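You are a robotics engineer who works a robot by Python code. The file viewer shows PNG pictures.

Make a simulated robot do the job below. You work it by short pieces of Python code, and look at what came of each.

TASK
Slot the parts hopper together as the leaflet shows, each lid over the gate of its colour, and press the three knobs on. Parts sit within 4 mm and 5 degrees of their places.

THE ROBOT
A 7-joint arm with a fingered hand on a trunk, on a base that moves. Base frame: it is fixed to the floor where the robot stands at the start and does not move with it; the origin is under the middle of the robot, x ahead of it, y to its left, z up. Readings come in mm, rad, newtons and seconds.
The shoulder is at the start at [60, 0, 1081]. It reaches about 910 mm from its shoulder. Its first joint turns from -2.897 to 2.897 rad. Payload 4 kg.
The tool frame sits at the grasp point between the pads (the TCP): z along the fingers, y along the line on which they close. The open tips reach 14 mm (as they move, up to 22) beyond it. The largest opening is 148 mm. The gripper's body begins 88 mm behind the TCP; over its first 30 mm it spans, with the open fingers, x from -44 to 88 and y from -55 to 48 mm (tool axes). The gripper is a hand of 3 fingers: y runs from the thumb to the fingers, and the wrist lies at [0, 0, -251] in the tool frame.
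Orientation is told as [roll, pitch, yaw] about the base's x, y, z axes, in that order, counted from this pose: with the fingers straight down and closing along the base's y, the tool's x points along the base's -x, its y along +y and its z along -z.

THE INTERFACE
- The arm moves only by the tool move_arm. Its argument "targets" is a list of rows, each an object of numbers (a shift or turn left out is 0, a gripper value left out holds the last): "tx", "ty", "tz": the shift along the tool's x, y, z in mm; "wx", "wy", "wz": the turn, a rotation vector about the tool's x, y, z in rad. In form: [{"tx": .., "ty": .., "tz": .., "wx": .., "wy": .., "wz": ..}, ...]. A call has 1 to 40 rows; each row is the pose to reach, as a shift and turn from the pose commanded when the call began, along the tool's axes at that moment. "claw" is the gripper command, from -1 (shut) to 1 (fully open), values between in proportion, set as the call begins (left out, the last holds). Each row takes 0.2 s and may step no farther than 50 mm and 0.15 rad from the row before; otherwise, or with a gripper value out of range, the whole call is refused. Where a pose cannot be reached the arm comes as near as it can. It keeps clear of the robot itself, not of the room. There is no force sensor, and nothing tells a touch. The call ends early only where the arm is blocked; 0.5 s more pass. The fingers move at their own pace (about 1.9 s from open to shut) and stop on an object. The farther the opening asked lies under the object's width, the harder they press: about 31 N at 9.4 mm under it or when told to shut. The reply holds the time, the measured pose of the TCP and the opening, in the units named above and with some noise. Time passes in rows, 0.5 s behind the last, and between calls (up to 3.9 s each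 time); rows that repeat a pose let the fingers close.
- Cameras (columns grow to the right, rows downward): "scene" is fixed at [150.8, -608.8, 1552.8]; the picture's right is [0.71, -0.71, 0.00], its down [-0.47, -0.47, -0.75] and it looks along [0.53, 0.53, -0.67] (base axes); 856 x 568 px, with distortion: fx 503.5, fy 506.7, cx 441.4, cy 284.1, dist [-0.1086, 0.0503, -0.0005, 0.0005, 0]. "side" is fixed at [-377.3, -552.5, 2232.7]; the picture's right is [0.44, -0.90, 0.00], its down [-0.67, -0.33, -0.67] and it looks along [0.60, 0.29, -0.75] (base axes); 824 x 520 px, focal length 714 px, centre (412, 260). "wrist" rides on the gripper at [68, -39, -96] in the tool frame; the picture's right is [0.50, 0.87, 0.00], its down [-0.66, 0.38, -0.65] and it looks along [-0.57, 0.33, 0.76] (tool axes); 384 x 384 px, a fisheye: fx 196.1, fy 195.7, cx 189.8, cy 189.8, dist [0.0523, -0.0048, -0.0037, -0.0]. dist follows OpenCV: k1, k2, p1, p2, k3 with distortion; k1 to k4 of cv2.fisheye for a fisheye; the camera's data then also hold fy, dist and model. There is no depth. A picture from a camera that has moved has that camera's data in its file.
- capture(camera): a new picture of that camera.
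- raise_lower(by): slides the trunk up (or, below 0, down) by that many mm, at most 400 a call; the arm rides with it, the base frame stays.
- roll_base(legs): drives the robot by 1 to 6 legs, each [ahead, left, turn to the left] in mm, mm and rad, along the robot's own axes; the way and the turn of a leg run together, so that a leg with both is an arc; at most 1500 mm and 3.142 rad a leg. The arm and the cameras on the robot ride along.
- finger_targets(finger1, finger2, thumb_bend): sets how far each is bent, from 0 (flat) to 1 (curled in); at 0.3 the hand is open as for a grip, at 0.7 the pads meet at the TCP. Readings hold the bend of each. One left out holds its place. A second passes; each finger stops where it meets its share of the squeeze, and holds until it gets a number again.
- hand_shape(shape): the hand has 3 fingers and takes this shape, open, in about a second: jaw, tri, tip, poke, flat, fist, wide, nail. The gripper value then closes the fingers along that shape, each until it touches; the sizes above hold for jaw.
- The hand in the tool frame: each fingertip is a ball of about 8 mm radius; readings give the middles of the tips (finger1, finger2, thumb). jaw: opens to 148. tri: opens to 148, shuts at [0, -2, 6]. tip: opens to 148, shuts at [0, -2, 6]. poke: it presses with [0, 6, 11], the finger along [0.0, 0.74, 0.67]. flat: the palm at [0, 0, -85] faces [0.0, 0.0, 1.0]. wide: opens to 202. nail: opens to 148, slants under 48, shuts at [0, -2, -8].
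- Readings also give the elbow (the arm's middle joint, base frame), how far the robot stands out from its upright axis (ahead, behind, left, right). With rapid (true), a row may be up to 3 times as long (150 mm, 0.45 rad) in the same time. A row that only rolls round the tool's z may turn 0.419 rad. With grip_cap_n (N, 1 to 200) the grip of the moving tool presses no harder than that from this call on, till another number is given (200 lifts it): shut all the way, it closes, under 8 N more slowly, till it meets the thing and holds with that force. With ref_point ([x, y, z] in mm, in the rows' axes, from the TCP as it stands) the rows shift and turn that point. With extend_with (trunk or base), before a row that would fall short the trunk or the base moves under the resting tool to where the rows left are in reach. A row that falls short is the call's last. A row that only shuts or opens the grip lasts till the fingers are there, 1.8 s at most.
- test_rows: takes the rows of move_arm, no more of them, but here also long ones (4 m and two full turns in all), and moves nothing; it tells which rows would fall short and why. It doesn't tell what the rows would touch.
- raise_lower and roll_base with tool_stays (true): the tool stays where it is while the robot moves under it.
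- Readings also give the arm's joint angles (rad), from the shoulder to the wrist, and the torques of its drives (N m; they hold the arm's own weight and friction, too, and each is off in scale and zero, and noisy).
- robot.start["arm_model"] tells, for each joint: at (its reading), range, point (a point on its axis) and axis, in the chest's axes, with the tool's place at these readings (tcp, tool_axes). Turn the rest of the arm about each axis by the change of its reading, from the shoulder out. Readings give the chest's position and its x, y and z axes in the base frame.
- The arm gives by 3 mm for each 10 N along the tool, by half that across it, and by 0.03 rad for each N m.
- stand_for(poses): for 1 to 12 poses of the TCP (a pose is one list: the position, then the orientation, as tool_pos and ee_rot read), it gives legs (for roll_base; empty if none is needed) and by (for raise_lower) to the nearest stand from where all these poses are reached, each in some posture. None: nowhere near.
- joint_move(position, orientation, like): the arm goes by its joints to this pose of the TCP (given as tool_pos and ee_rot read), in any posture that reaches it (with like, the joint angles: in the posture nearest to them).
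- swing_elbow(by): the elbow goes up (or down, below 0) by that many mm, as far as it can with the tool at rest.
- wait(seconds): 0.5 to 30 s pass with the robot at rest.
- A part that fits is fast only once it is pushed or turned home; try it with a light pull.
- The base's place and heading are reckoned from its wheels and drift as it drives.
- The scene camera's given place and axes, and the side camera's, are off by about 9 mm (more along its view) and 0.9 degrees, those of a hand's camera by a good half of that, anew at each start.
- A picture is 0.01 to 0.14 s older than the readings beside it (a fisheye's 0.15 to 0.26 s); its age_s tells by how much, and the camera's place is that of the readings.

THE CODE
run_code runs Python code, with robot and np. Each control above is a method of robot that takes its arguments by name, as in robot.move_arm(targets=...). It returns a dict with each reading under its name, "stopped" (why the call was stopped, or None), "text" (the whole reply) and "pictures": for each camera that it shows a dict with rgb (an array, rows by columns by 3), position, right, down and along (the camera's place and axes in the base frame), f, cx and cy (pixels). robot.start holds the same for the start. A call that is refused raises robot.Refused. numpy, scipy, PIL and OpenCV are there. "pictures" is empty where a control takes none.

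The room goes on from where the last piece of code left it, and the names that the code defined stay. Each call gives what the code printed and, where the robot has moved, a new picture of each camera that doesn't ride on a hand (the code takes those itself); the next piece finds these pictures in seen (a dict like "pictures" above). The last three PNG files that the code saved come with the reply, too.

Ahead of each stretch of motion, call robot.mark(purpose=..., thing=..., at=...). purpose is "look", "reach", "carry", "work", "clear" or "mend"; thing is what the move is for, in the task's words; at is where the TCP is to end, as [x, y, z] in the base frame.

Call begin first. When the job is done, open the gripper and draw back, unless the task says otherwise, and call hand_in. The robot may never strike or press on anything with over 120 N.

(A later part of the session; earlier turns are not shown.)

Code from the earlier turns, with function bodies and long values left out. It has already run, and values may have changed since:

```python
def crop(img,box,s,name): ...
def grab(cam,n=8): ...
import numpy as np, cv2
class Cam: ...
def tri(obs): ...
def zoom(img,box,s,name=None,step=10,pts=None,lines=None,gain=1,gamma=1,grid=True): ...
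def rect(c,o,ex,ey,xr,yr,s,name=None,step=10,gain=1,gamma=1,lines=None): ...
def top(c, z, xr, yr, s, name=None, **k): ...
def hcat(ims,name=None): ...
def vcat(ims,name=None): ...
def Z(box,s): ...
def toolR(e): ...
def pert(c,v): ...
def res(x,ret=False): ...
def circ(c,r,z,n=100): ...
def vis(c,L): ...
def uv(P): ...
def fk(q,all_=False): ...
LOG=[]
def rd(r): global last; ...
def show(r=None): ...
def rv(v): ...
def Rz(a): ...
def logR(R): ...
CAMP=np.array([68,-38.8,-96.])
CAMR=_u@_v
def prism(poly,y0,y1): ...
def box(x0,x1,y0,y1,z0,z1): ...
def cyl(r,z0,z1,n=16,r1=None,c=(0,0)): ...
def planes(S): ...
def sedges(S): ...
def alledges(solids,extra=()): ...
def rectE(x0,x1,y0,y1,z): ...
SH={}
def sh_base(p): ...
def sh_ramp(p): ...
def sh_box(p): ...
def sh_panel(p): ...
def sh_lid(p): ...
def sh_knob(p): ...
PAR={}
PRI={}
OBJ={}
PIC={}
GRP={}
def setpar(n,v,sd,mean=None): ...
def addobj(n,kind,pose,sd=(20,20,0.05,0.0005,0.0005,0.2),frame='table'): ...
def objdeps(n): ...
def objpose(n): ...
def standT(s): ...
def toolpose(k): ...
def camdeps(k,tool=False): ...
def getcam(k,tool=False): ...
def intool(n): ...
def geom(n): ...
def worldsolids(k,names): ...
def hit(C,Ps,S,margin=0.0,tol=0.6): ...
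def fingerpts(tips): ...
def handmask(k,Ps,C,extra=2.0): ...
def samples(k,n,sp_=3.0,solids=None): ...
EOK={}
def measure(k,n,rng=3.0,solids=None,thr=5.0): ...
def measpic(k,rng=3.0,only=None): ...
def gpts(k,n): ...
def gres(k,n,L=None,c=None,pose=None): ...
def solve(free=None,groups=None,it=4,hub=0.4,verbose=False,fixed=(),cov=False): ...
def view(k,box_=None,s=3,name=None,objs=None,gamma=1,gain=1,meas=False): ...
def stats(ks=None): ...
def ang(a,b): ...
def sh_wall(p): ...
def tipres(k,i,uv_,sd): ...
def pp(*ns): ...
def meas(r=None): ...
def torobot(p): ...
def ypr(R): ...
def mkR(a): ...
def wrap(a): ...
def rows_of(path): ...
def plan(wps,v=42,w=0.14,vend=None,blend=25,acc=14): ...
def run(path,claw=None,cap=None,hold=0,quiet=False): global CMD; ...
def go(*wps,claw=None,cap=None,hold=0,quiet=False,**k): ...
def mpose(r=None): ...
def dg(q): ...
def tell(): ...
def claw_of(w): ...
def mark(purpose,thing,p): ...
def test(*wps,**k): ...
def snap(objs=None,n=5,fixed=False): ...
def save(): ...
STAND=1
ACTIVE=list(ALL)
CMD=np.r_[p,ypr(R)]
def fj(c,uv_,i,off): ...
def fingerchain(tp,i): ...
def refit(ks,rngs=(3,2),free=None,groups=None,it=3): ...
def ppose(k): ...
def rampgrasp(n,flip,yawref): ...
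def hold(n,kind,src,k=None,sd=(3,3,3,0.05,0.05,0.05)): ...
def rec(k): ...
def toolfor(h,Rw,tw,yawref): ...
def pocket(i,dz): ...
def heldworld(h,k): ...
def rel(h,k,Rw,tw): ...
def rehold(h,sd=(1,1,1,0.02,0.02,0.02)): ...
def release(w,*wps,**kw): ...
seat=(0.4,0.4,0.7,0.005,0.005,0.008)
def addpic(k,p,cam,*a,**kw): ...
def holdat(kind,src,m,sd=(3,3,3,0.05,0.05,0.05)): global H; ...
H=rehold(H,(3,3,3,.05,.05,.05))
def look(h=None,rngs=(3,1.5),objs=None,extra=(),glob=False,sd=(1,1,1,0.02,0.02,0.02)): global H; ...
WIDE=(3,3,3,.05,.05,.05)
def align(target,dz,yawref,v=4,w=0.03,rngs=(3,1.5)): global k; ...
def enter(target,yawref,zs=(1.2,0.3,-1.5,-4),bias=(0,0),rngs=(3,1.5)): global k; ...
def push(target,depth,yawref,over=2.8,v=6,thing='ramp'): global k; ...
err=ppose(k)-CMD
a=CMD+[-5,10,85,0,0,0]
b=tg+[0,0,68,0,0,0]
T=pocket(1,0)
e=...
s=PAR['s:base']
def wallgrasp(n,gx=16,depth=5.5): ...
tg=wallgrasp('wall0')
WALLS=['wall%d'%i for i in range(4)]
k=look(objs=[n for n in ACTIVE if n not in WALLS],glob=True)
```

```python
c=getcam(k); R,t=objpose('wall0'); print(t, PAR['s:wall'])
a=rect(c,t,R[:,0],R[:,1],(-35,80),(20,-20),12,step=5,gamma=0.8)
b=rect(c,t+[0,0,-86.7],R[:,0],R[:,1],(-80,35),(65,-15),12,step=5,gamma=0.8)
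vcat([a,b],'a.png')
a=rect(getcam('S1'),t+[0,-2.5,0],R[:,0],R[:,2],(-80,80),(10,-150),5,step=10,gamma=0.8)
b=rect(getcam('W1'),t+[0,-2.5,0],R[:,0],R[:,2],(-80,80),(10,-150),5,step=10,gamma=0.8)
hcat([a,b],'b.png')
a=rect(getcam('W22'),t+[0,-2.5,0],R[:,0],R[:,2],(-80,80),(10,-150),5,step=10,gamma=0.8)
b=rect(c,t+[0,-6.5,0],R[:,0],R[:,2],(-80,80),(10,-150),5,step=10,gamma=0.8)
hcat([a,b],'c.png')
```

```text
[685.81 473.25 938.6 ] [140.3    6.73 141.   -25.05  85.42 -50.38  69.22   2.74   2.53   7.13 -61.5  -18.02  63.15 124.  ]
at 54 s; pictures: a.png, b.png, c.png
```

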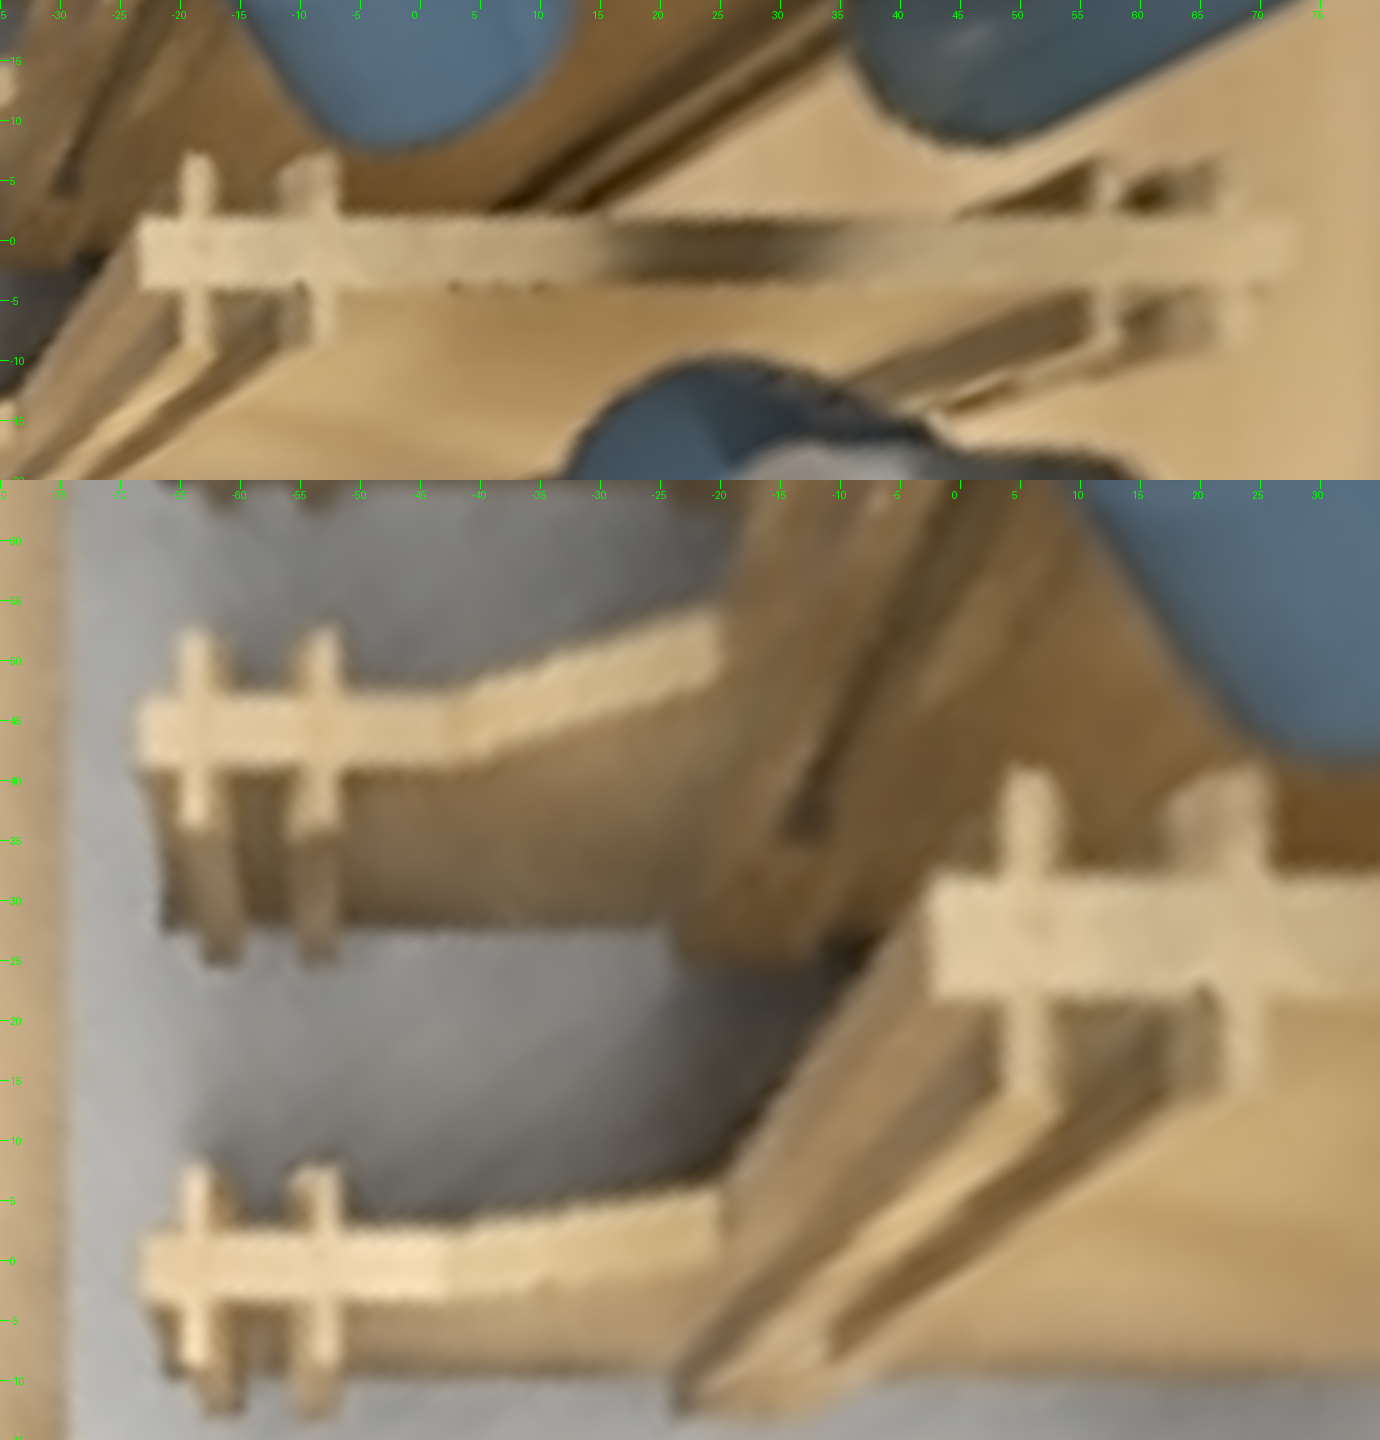

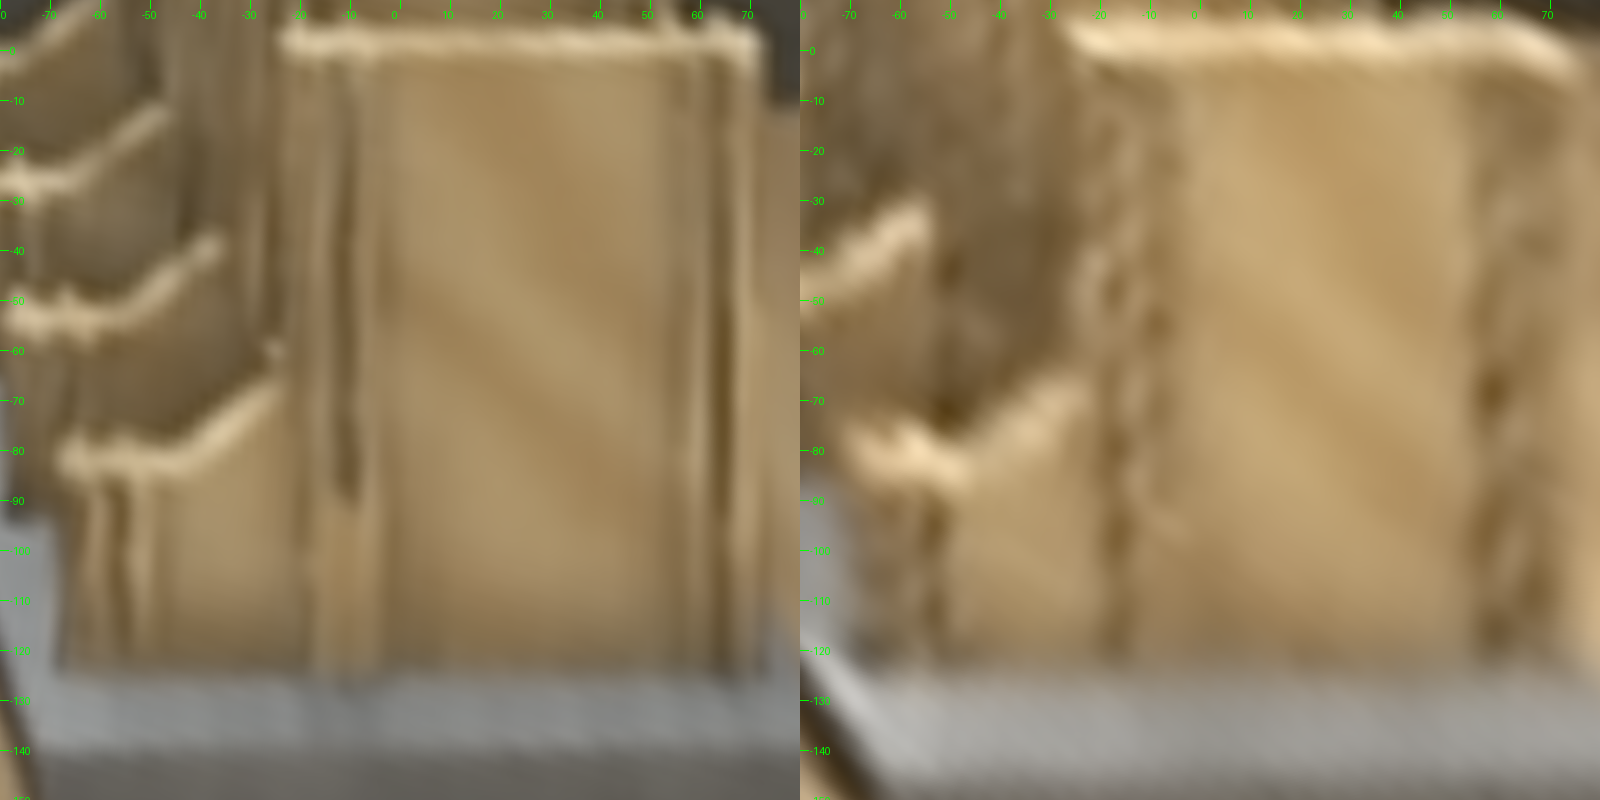

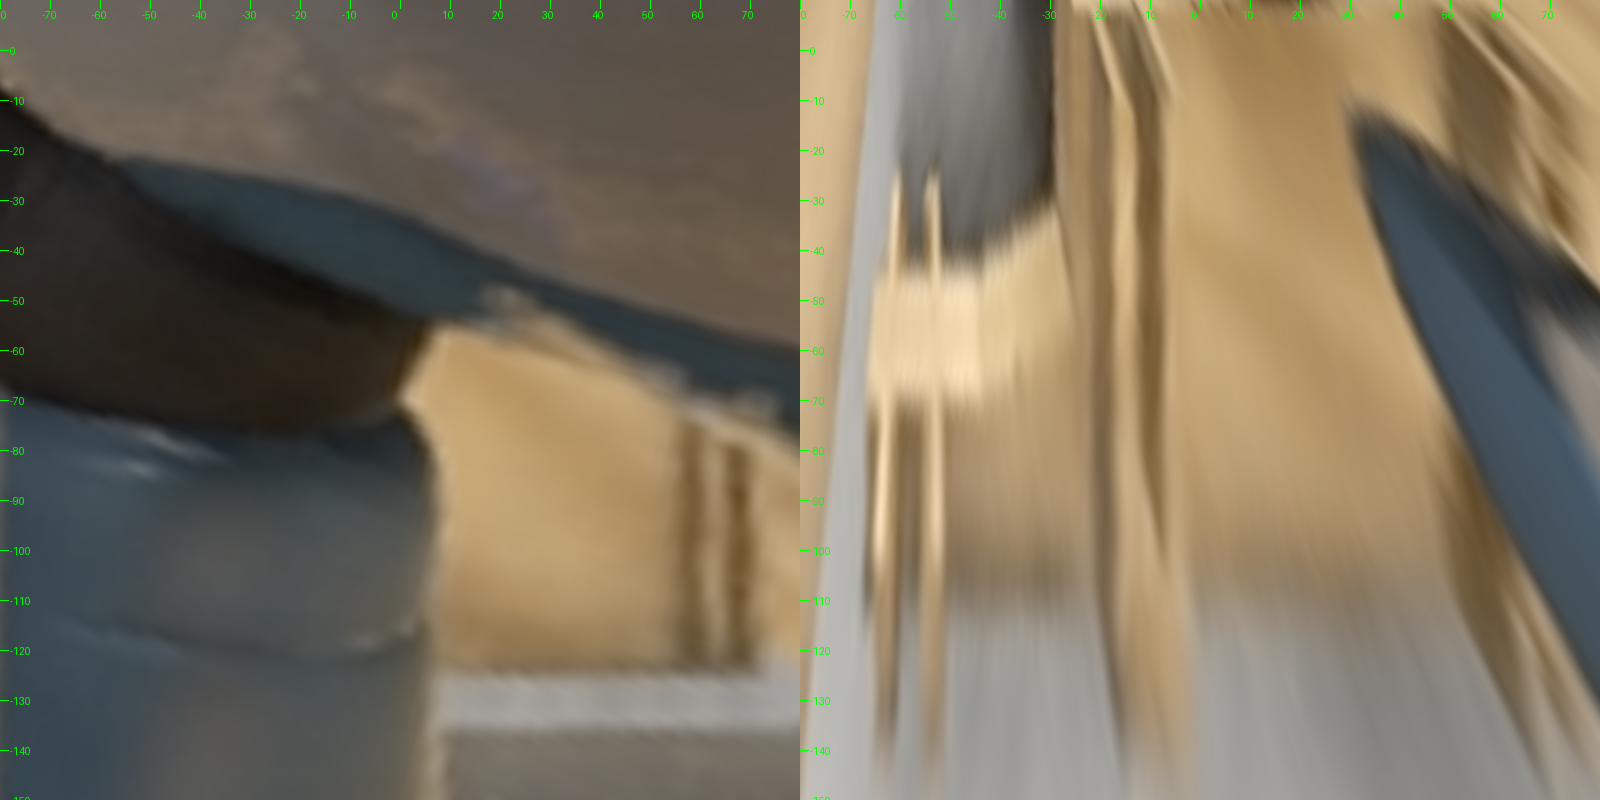

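```python
def sh_wall(p):
    L,t,H_,xt,hf,xs,hs,rh,go_,gi,gt,xl,xg,xb,hb=p
    so=[box(xt,L/2,-t/2,t/2,-H_,0),prism([(xs,-H_),(xt,-H_),(xt,-hs),(xs,-hf)],-t/2,t/2),box(-L/2,xs,-t/2,t/2,-H_,-hf)]
    for xc,z1 in ((xl,-hf),(xg,0),(xb,0)):
        for s in (-1,1):
            poly=[(xc+s*go_/2,-hb),(xc+s*go_/2,z1),(xc+s*gt/2,z1),(xc+s*gi/2,z1-6),(xc+s*gi/2,-hb)]
            so.append(prism(poly,t/2,t/2+rh)); so.append(prism(poly,-t/2-rh,-t/2))
    so.append(box(xg-gi/2,xg+gi/2,-t/2-rh,t/2+rh,-hb,-90))
    return so,[]
SH['wall']=sh_wall
def eok_wall(E):
    L,t,H_,xt,hf,xs,hs,rh,go_,gi,gt,xl,xg,xb,hb=PAR['s:wall']; m=E.mean(1); d=np.abs(E[:,1]-E[:,0]); vert=d[:,2]>10; ok=np.ones(len(E),bool)
    n0=36
    pl=np.arange(len(E))<n0
    ok&=~(pl&vert&(np.abs(m[:,0]-xs)<.01)&(d[:,0]<.01))
    ok&=~(pl&vert&(np.abs(m[:,0]-xt)<.01)&(d[:,0]<.01)&(E[:,:,2].max(1)<-1))
    ok&=~(pl&(d[:,1]>1)&(np.abs(m[:,0]-xs)<.01))
    ok&=~(~pl&(d[:,1]<.01)&(np.abs(np.abs(m[:,1])-t/2)<.01)&~vert)
    ok&=~(~pl&(d[:,1]>1)&((np.abs(m[:,2]+6)<.01)|(np.abs(m[:,2]+hf+6)<.01)))
    ok[-12:]=False
    return ok
EOK['wall']=eok_wall
_samples=samples
def samples(k,n,sp_=3.0,solids=None):
    q=_samples(k,n,sp_,solids)
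    if q is None or OBJ[n]['kind']!='wall': return q
    I,T,uv_,tg_=q; E=alledges(*geom(n)); P_=E[I,0]*(1-T[:,None])+E[I,1]*T[:,None]; s=PAR['s:wall']
    bad=(I<36)&(np.abs(P_[:,0]-s[3])<.01)&(P_[:,2]<-s[6]-.5)
    for xc in s[11:14]: bad|=(I<36)&(np.abs(np.abs(P_[:,0]-xc)-5)<2.6)&(P_[:,2]>-s[2]+1)
    bad|=(I>=36)&(np.abs(P_[:,0]-s[12])<3)&(P_[:,2]<-89)
    return I[~bad],T[~bad],uv_[~bad],tg_[~bad]
for g in [g for g in GRP if g[1] in WALLS]: del GRP[g]
setpar('s:wall',[139.5,5.9,141,-26,85,-44.5,68.5,5,12.6,5,8.2,-59.8,-16,59.8,124],[.5,.3,.001,1,2,2,3,.3,.4,.4,.4,.7,.7,.7,.001])
for i in range(4): addobj('wall%d'%i,'wall',[0,-66.3+44.2*i,142.5,0,0,0],(.7,.7,3,0.01,0.005,0.006),'rackW')
for kk in PIC:
    if kk not in ('W23','S1','D0','W1'): PIC[kk]['objs']=[n for n in PIC[kk]['objs'] if n not in WALLS]
refit(['W23','S1','D0','W1'],(2.5,1.5,1.2)); stats(['W23','S1']); pp('s:wall','o:rackW','s:rackW','p:W23',*['o:'+w for w in WALLS])
view('W23',(130,40,330,240),6,'a.png')
tg=wallgrasp('wall0'); print('target',dg(tg),'at',dg(ppose(k)),'err',dg(ppose(k)-CMD))
```

```text
W23 rackW:122/122/0.22 lidB:28/28/0.16 lidY:104/104/0.12 lidR:53/53/0.18 k1:27/27/0.32 k2:35/35/0.34 wall0:220/225/0.21 wall1:200/227/0.19 wall2:191/202/0.15 wall3:111/120/0.15
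S1 base:450/450/0.12 rampA:111/113/0.11 rampB:87/91/0.10 rampC:56/60/0.22 rackW:70/70/0.08 rackP:167/169/0.13 back0:56/58/0.25 gateB:41/43/0.18 lip0:28/28/0.08 back1:42/66/0.24 gateR:47/47/0.11 lip1:32/32/0.16 back2:42/68/0.32 gateY:45/51/0.08 lip2:32/33/0.12 wall0:202/208/0.31 wall1:99/100/0.33 wall2:98/100/0.34 wall3:93/99/0.42 lidB:51/51/0.17 lidY:47/47/0.11 lidR:28/28/0.14 k1:36/36/0.29 k2:36/36/0.23 k3:34/34/0.22
s:wall [139.96   5.79 141.   -25.2   84.2  -45.11  68.15   4.96  12.82   5.09   8.22 -60.23 -15.15  59.88 124.  ]
o:rackW [687.48 538.56  -0.     0.    -0.    -0.01]
s:rackW [159.64 176.71  18.38]
p:W23 [-0.42 -0.49  0.4  -0.03  0.01  0.02]
o:wall0 [  0.02 -66.31 143.37   0.04  -0.24  -0.14]
o:wall1 [  0.14 -22.07 143.21  -0.16  -0.11  -0.2 ]
o:wall2 [  0.23  21.54 143.65   0.06  -0.04  -0.08]
o:wall3 [  0.29  66.03 143.37  -0.18  -0.03  -0.01]
target [703.39 475.78 933.84   0.     0.    -0.15] at [699.69 473.01 965.49  -0.08   0.09  -0.19] err [-1.78 -3.25  0.32 -0.08  0.09 -0.05]
at 54 s; pictures: a.png
```

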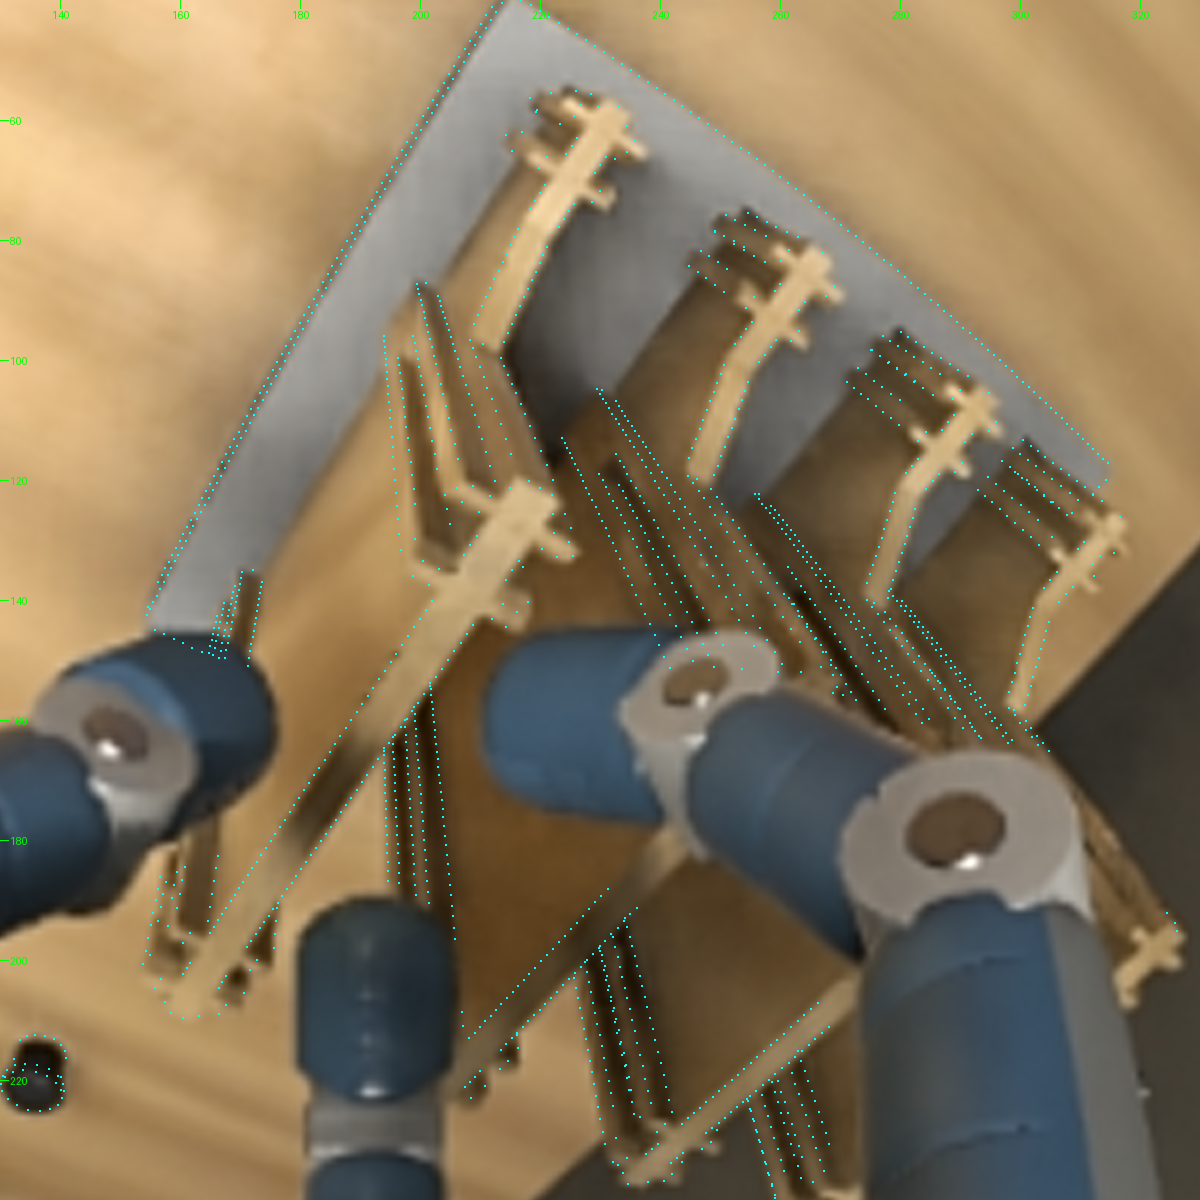

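```python
err=ppose(k)-CMD
go(tg-err*0.5+[0,0,19,0,0,0],tg-err*0.5,v=12,blend=6,hold=1)
k=look(); print('off',dg(ppose(k)-tg),'err',dg(ppose(k)-CMD)); stats([k])
view(k,(130,40,330,240),6,'a.png')
```

```text
t 55.2 pose [704.52 477.99 932.5   -0.06   0.    -0.21] err [ 0.24  0.58 -1.18 -0.1   0.04 -0.09] w 27.5
   tips [[18.8, 10.8, 6.1], [-18.6, 10.7, 6.0], [-0.4, -22.1, 5.8]] q [-0.506, 0.864, -0.23, 1.349, 0.215, 0.956, -1.349] tq [0.14, -18.38, -1.4, -5.11, -0.03, -0.07, -0.03] cz 1150.1
picture W24
off [-0.75 -0.25  1.62 -0.03  0.02 -0.03] err [-1.64 -1.88  1.78 -0.07  0.07 -0.06]
W24 rackW:133/134/0.18 wall0:278/285/0.18 wall1:218/231/0.17 wall2:198/205/0.20 wall3:124/127/0.17 lidB:20/20/0.09 lidY:112/112/0.11 lidR:58/58/0.72 k1:32/32/0.31 k2:36/36/0.38
at 55 s; pictures: scene, side, a.png
```

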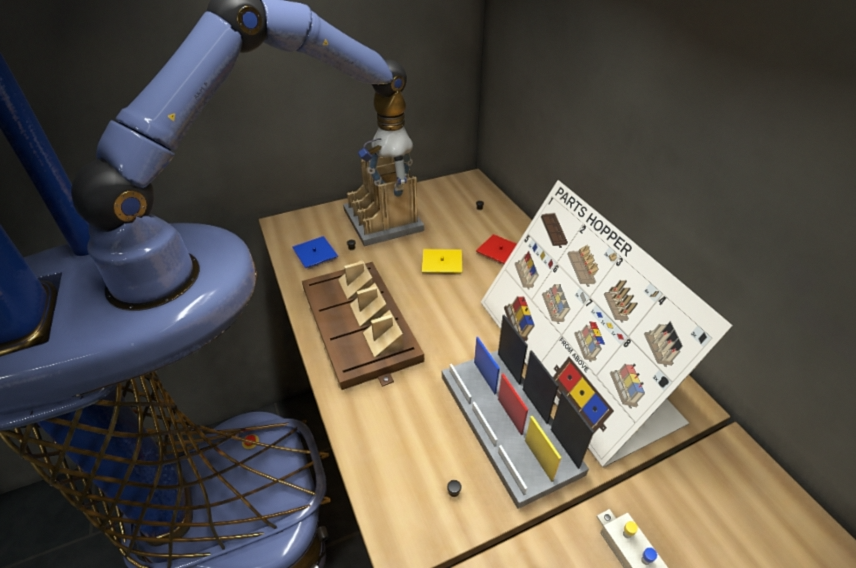

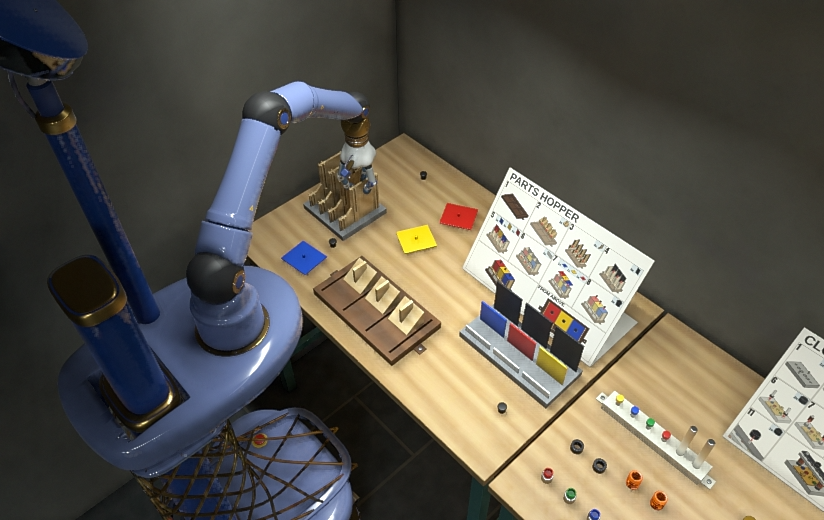

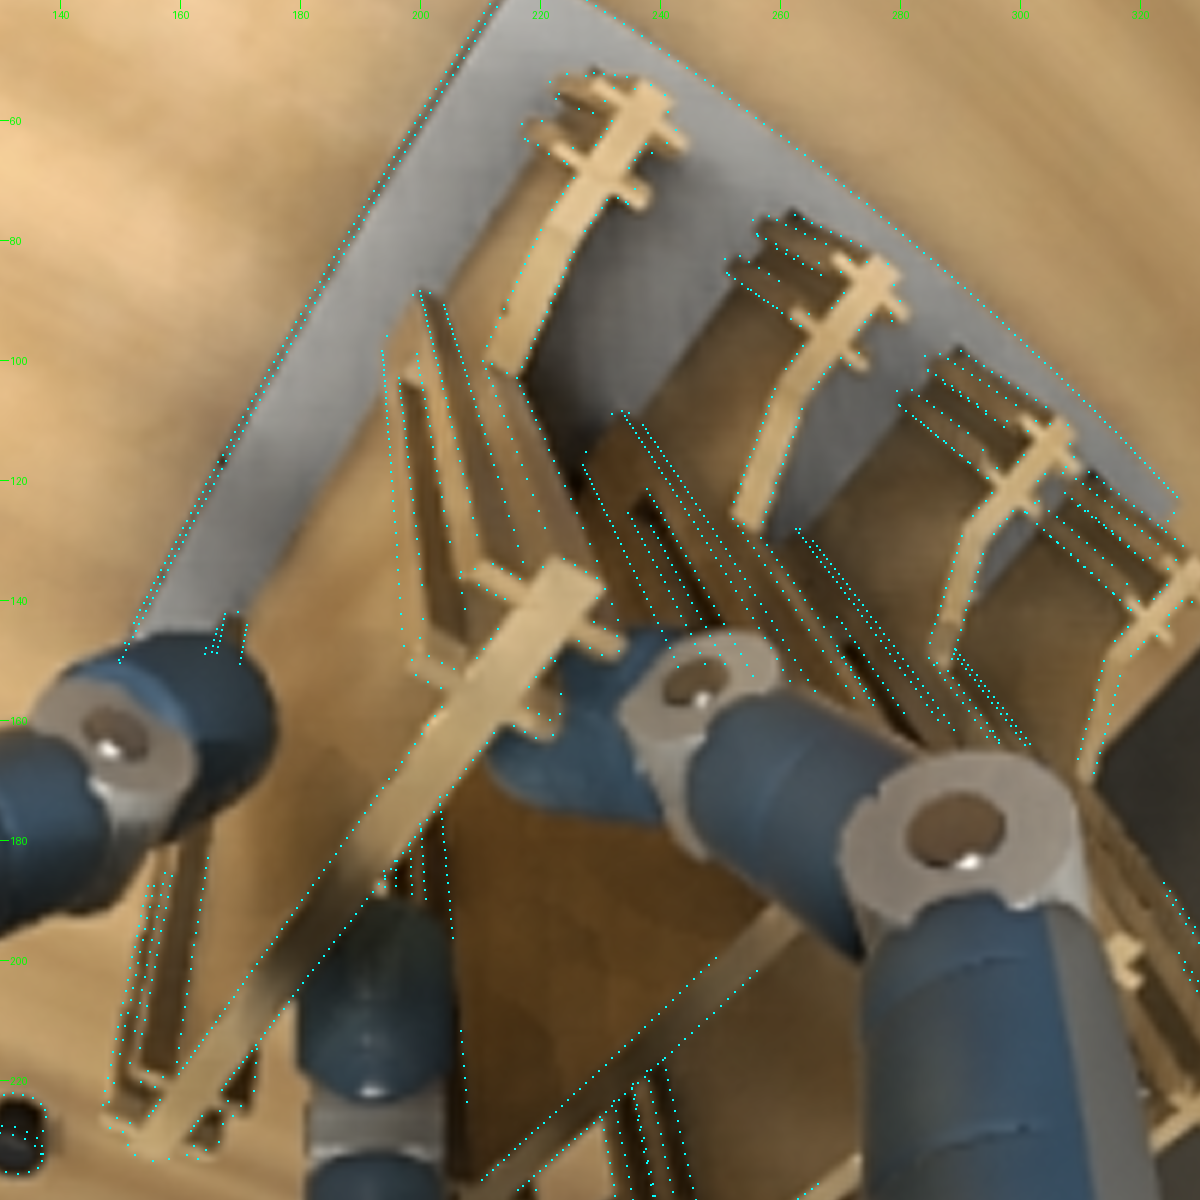

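```python
refit(['W23','W24'],(2.5,1.5)); refit(['W23','W24'],(1.5,)); stats(['W23','W24']); pp('he','wi','zt','s:wall','o:rackW','s:rackW','p:W23','p:W24',*['o:'+w for w in WALLS],'o:lidY','o:lidR','o:k1','o:k2')
tg=wallgrasp('wall0'); print('off',dg(ppose(k)-tg),'err',dg(ppose(k)-CMD))
for kk in PIC:
    if PIC[kk]['cam']=='wrist':
        r_=PIC[kk]['rd']; c=PIC[kk]['c0']; R=toolR(r_['ee_rot']); tt=toolpose(kk)[1]; Rs,ts=standT(PIC[kk]['stand'])
        Rc=c.R@CAMR.T
        print(kk,'reading-fit',Rs@r_['tool_pos']+ts-tt,'camdata-fit',Rs@(c.C-Rc@CAMP)+ts-tt)
```

```text
W23 rackW:122/122/0.23 lidB:28/28/0.14 lidY:104/104/0.13 lidR:53/53/0.20 k1:27/27/0.27 k2:35/35/0.30 wall0:220/226/0.21 wall1:203/225/0.21 wall2:189/199/0.16 wall3:105/111/0.16
W24 rackW:133/134/0.17 wall0:277/284/0.15 wall1:208/226/0.14 wall2:194/199/0.17 wall3:115/119/0.18 lidB:20/20/0.10 lidY:112/112/0.07 lidR:59/59/0.63 k1:32/32/0.26 k2:36/36/0.37
he [-0.36 -2.49 -1.69  0.22  0.29 -0.01]
wi [0.09 0.06 0.21]
zt [795.44   0.04  -0.04]
s:wall [140.26   5.85 141.   -24.98  85.55 -44.96  68.94   4.98  12.91   4.99   8.26 -60.28 -14.92  60.19 124.  ]
o:rackW [687.83 539.04  -0.     0.    -0.    -0.03]
s:rackW [159.79 176.89  18.38]
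p:W23 [-0.01  0.08  0.24 -0.06  0.04  0.02]
p:W24 [-1.37 -1.76  2.65  0.   -0.    0.  ]
o:wall0 [ -0.13 -66.24 143.41   0.04  -0.27  -0.23]
o:wall1 [ -0.02 -22.18 143.49   0.19  -0.17  -0.26]
o:wall2 [  0.16  21.96 143.42   0.43  -0.05  -0.14]
o:wall3 [  0.39  66.28 143.31   0.5    0.09   0.09]
o:lidY [754.71 313.87   9.88  -0.     0.   -25.56]
o:lidR [902.07 295.66   8.95   0.01   0.   -60.07]
o:k1 [579.05 457.82  17.45   0.     0.     0.  ]
o:k2 [945.97 485.26  17.17   0.     0.     0.  ]
off [-0.5  -0.2   1.57 -0.08  0.05  0.09] err [-1.21 -1.29  1.54 -0.12  0.09 -0.05]
W0 reading-fit [-0.2  -0.11  0.13] camdata-fit [1.88 1.12 1.15]
W1 reading-fit [ 1.21 -0.22 -0.23] camdata-fit [ 1.13  0.   -1.06]
W2 reading-fit [-0.26 -1.22  1.08] camdata-fit [ 0.18 -0.94  0.71]
W5 reading-fit [-0.83  0.16  0.2 ] camdata-fit [1.02 0.27 1.15]
W6 reading-fit [ 0.63  1.08 -0.05] camdata-fit [ 2.21  0.36 -0.42]
W8 reading-fit [ 0.66 -0.62  0.71] camdata-fit [ 0.87 -0.17 -0.55]
W9 reading-fit [-0.57 -0.55  0.35] camdata-fit [ 0.11  1.92 -1.11]
W10 reading-fit [-0.28  0.42  0.27] camdata-fit [0.84 0.05 0.43]
W11 reading-fit [0.28 0.51 0.68] camdata-fit [0.42 0.85 2.14]
W12 reading-fit [-0.6   0.12  0.43] camdata-fit [0.7  0.96 1.15]
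W13 reading-fit [-0.45 -1.48  0.03] camdata-fit [ 0.7  -0.78  0.37]
W14 reading-fit [-0.44 -0.28 -0.49] camdata-fit [ 0.74 -0.5  -0.16]
W15 reading-fit [-0.22 -1.12 -0.91] camdata-fit [-0.45 -0.61 -0.57]
W16 reading-fit [-0.91  0.19  0.25] camdata-fit [0.41 1.01 1.31]
W17 reading-fit [-0.36 -0.23 -0.09] camdata-fit [0.14 0.07 1.36]
W18 reading-fit [-0.29 -0.15 -0.71] camdata-fit [-0.28  0.06 -0.29]
W19 reading-fit [-0.96 -0.16  0.4 ] camdata-fit [0.39 0.25 0.91]
W20 reading-fit [ 0.21  1.73 -1.01] camdata-fit [-0.22  0.11 -0.51]
W21 reading-fit [-0.1   0.05  0.26] camdata-fit [ 0.29 -0.26  0.21]
W22 reading-fit [ 0.62 -0.48  0.78] camdata-fit [ 0.48 -0.35 -0.49]
W23 reading-fit [-0.08 -0.08 -0.33] camdata-fit [ 0.49 -0.04  0.32]
W24 reading-fit [ 1.45  1.87 -2.71] camdata-fit [ 0.35  0.78 -2.24]
at 55 s; pictures: none, as the robot has not moved
```

```python
p=grab('wrist',3); print('same time diff',np.abs(p['rgbf']-PIC['W24']['c0'].imgf).mean())
print([ (round(LOG[i]['clock']-LOG[i-1]['clock'],2)) for i in range(1,len(LOG))])
rd(robot.wait(seconds=0.5)); tell()
k=look(); print('off',dg(ppose(k)-tg),'err',dg(ppose(k)-CMD)); print('diff',np.abs(PIC[k]['c0'].imgf-PIC['W24']['c0'].imgf).mean()); pp('p:'+k)
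```

```text
same time diff 0.53262126
[1.4, 2.3, 2.1, 1.6, 1.0, 1.4, 1.1, 1.3, 6.0, 0.8, 1.3, 1.2, 1.1, 0.4, 4.7, 0.9, 1.3, 3.7, 0.7, 1.3, 0.9, 3.8, 0.9, 1.3, 4.7, 0.8, 1.5, 0.8, 4.0, 0.9]
t 55.7 pose [704.56 477.9  932.7    0.     0.    -0.21] err [ 0.28  0.49 -0.98 -0.04  0.04 -0.09] w 27.5
   tips [[18.8, 10.8, 6.1], [-18.6, 10.7, 6.0], [-0.4, -22.1, 5.8]] q [-0.506, 0.862, -0.23, 1.349, 0.215, 0.955, -1.349] tq [0.08, -18.02, -1.36, -5.3, -0.04, -0.05, -0.01] cz 1150.1
picture W25
off [-0.25  0.35 -0.6  -0.09 -0.03  0.1 ] err [-0.96 -0.73 -0.64 -0.13  0.01 -0.04]
diff 2.4921618
p:W25 [-1.15 -1.12  0.28 -0.05 -0.06  0.01]
at 56 s; pictures: scene, side
```

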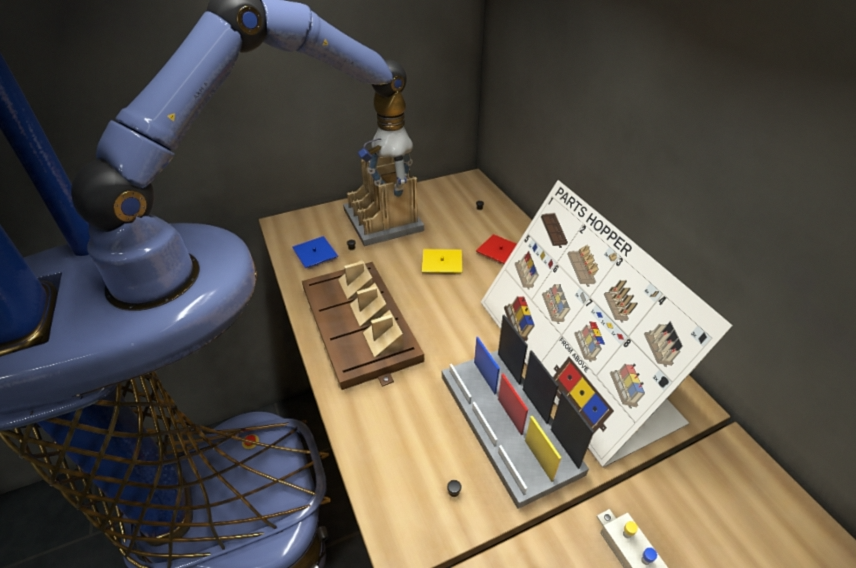

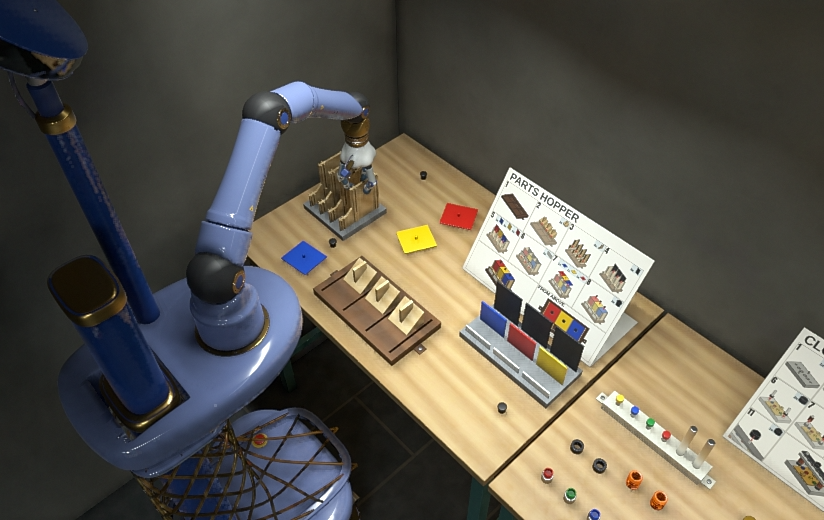

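```python
PRI['p:W24'][1][:3]=3
m0=ppose(k)
run([CMD.copy()],claw=-1,cap=25)
holdat('wall','wall0',m0)
def slot(i,dz=0):
    """wall origin (its top) when its foot is at the slot's rim"""
    R,t=objpose('base'); s=PAR['s:base']; return R,t+R@[(s[3]+s[4])/2,(i-1.5)*s[6],s[2]+PAR['s:wall'][2]+dz]
T=slot(0); tg=toolfor(H,*T,0); print(dg(tg))
mark('carry','wall',tg)
go(CMD+[0,0,40,0,0,0],v=10,hold=2)
k=look(H,(4,2.5,1.5),sd=WIDE); stats([k]); pp('o:'+H)
view(k,(130,20,330,240),5,'a.png')
S=grab('scene',5); zoom(S['rgbf'],(335,135,435,250),9,'b.png')
```

```text
t 57.1 pose [704.59 477.8  932.7    0.     0.    -0.21] err [ 0.31  0.39 -0.98 -0.04  0.04 -0.09] w 7.5
   tips [[12.1, 6.4, 6.6], [-8.3, 5.8, 7.7], [-0.1, -13.4, 5.2]] q [-0.506, 0.862, -0.23, 1.349, 0.215, 0.955, -1.349] tq [0.14, -17.61, -1.33, -5.39, -0.04, 0.08, -0.01] cz 1150.1
[532.83  84.52 953.66  -0.15   0.23  -0.04]
t 58.6 pose [703.71 477.04 973.5   -0.    -0.11  -0.21] err [-0.57 -0.37 -0.18 -0.04 -0.07 -0.09] w 6.5
   tips [[6.2, 5.0, 3.9], [-4.2, 5.1, 4.3], [-0.4, -10.6, 4.5]] q [-0.527, 0.806, -0.265, 1.33, 0.222, 1.035, -1.353] tq [0.1, -17.44, -1.4, -6.07, -0.06, 0.06, 0.01] cz 1150.6
picture W26
W26 rackW:121/121/0.27 wall1:152/165/0.13 wall2:193/201/0.17 wall3:134/137/0.28 lidB:23/23/0.23 lidY:100/100/0.08 lidR:68/68/0.39 k1:28/28/0.24 k2:22/22/0.29 h18:304/313/0.20
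o:h18 [-16.2   -3.62   7.09   0.55  -0.6    0.58]
at 59 s; pictures: scene, side, a.png, b.png
```

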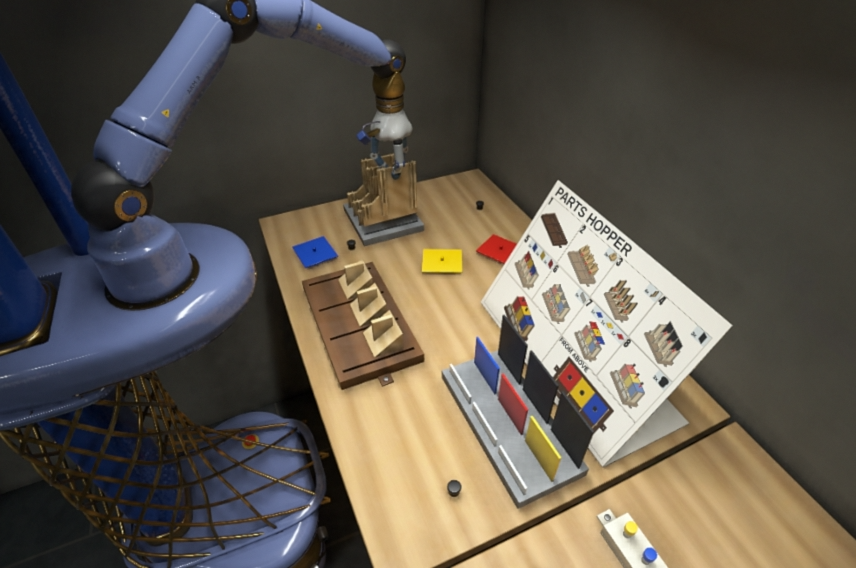

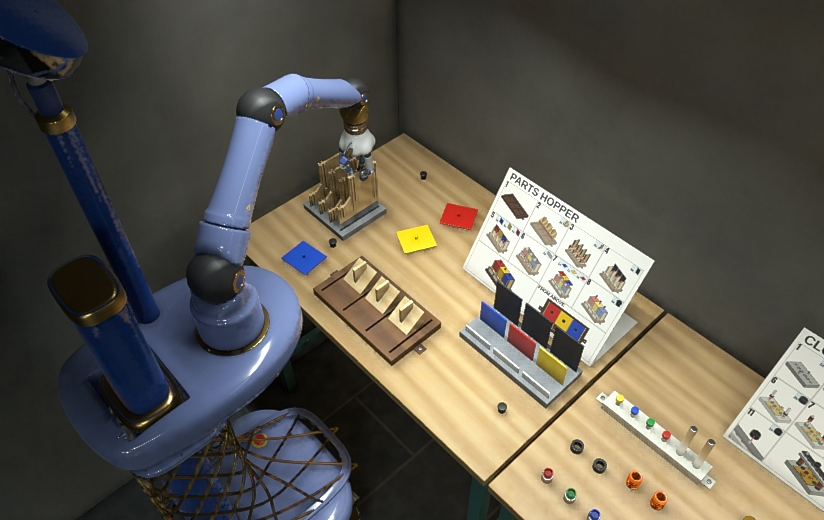

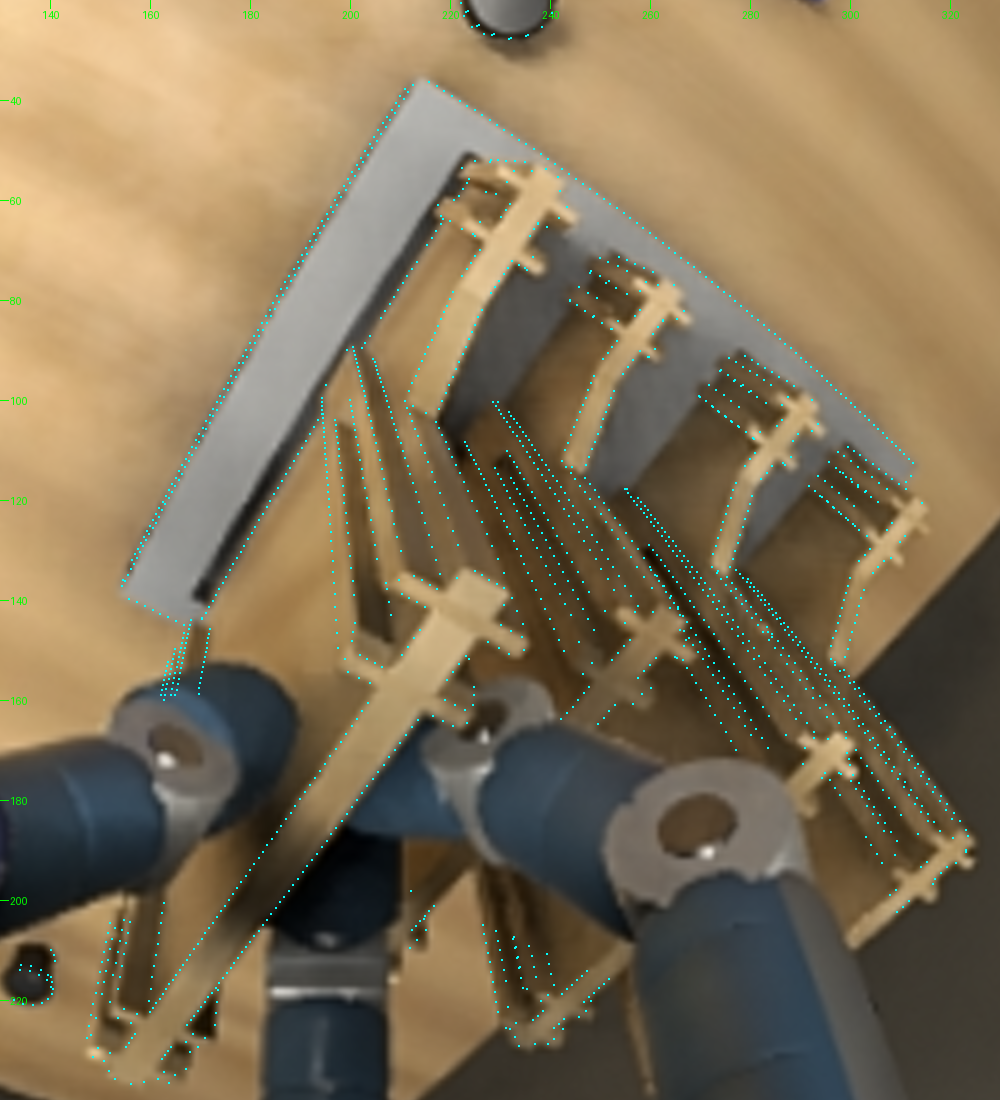

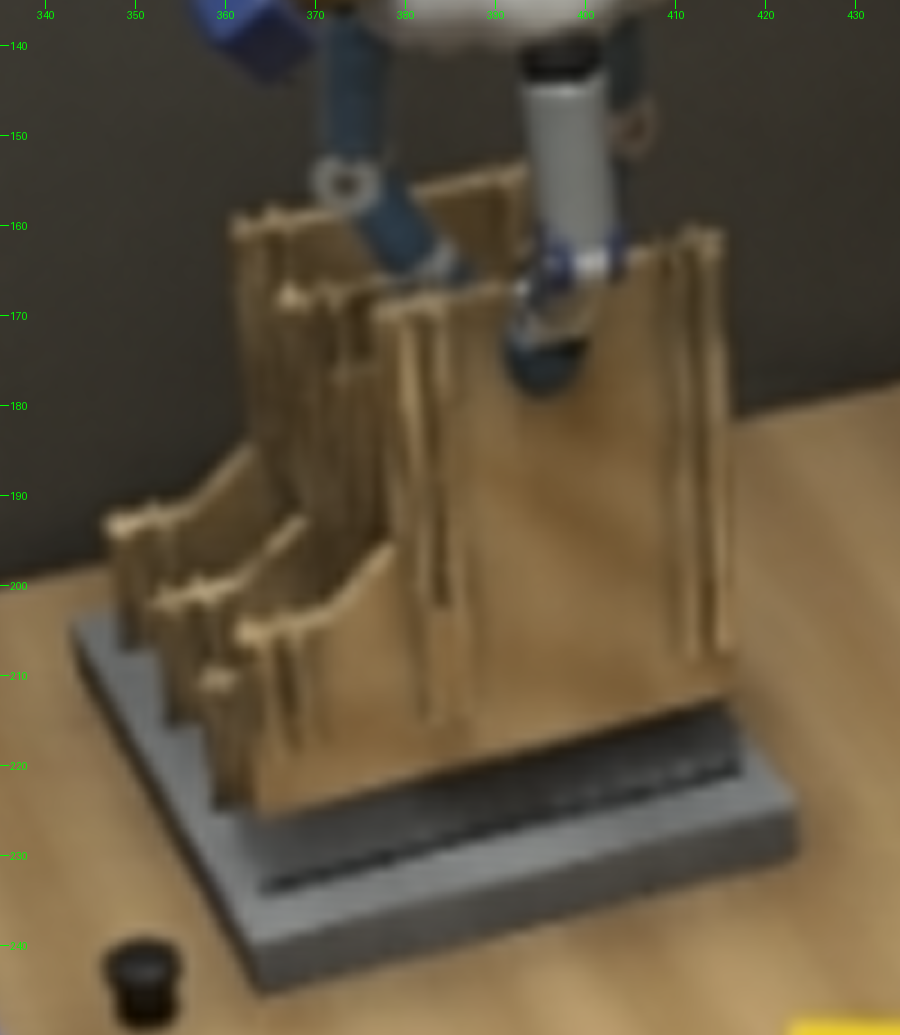

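```python
addpic('S26',S,'scene',last,STAND,['rackW',H],k)
PRI['s:wall'][1][2]=2; PRI['s:wall'][1][14]=2
refit(['S26',k],(2,1.5)); pp('s:wall','o:'+H); stats(['S26'])
view('S26',(335,135,435,250),9,'b.png')
T=slot(0); tg=toolfor(H,*T,0); print(dg(tg))
mark('carry','wall',tg)
a=np.r_[CMD[0]-15,CMD[1]-40,tg[2]+85,CMD[3:]]; b=tg+[0,0,78,0,0,0]
go(a,b,tg+[0,0,7,0,0,0],blend=(40,12),vend=5,hold=2)
k=look(H,(4,2.5,1.5),glob=True,sd=WIDE); stats([k]); pp('he','o:'+H,'p:'+k,'s:wall','s:base'); print('wall vs slot',rel(H,k,*slot(0)),'err',dg(ppose(k)-CMD))
view(k,(110,20,330,240),5,'a.png')
```

```text
s:wall [139.79   5.85 140.21 -25.2   84.23 -44.97  68.     4.97  12.87   4.98   8.27 -60.14 -15.21  59.69 121.07]
o:h18 [-16.1   -3.82   7.48   0.51  -0.5    0.67]
S26 rackW:77/80/0.08 h18:226/227/0.30
[533.21  84.05 951.49  -0.48   0.47  -0.81]
t 62.1 pose [533.15  82.8  958.1   -0.22   0.52  -0.56] err [-0.06 -1.25 -0.39  0.25  0.05  0.26] w 6.5
   tips [[6.2, 5.0, 3.9], [-4.2, 5.1, 4.3], [-0.4, -10.6, 4.5]] q [0.155, 0.482, -0.41, 2.019, 0.278, 0.702, -2.311] tq [-0.33, -12.79, -1.69, -4.32, -0.09, -0.12, 0.03] cz 1150.2
picture W27
W27 base:340/341/0.16 rackW:19/19/0.13 rackP:93/93/0.08 back0:39/39/0.30 gateB:39/39/0.20 lip0:40/40/0.08 back1:10/30/0.65 gateR:41/41/0.24 lip1:32/32/0.10 gateY:6/6/0.18 wall1:18/18/0.38 wall2:32/32/0.39 wall3:74/74/0.34 lidB:50/50/0.14 lidY:43/43/0.12 k1:36/36/0.18 k2:24/24/0.33 R2:41/41/0.12 R0:32/33/0.15 R1:40/40/0.08 h19:304/318/0.21
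he [-0.33 -2.5  -1.7   0.22  0.3  -0.  ]
o:h19 [-16.09  -4.2    7.76   0.84  -0.77   1.37]
p:W27 [ 0.16  0.08 -1.09 -0.02  0.01 -0.03]
s:wall [139.78   5.85 140.16 -25.21  84.17 -44.95  67.97   4.99  12.87   4.98   8.26 -60.13 -15.22  59.68 120.96]
s:base [164.09 299.95  23.43 -70.4   70.4    6.21  86.03  -6.9   51.95  68.92]
wall vs slot [ 0.36 -1.66  5.82  0.59 -0.16  0.88] err [ 0.28 -1.22 -1.5   0.25  0.09  0.18]
at 62 s; pictures: scene, side, b.png, a.png
```

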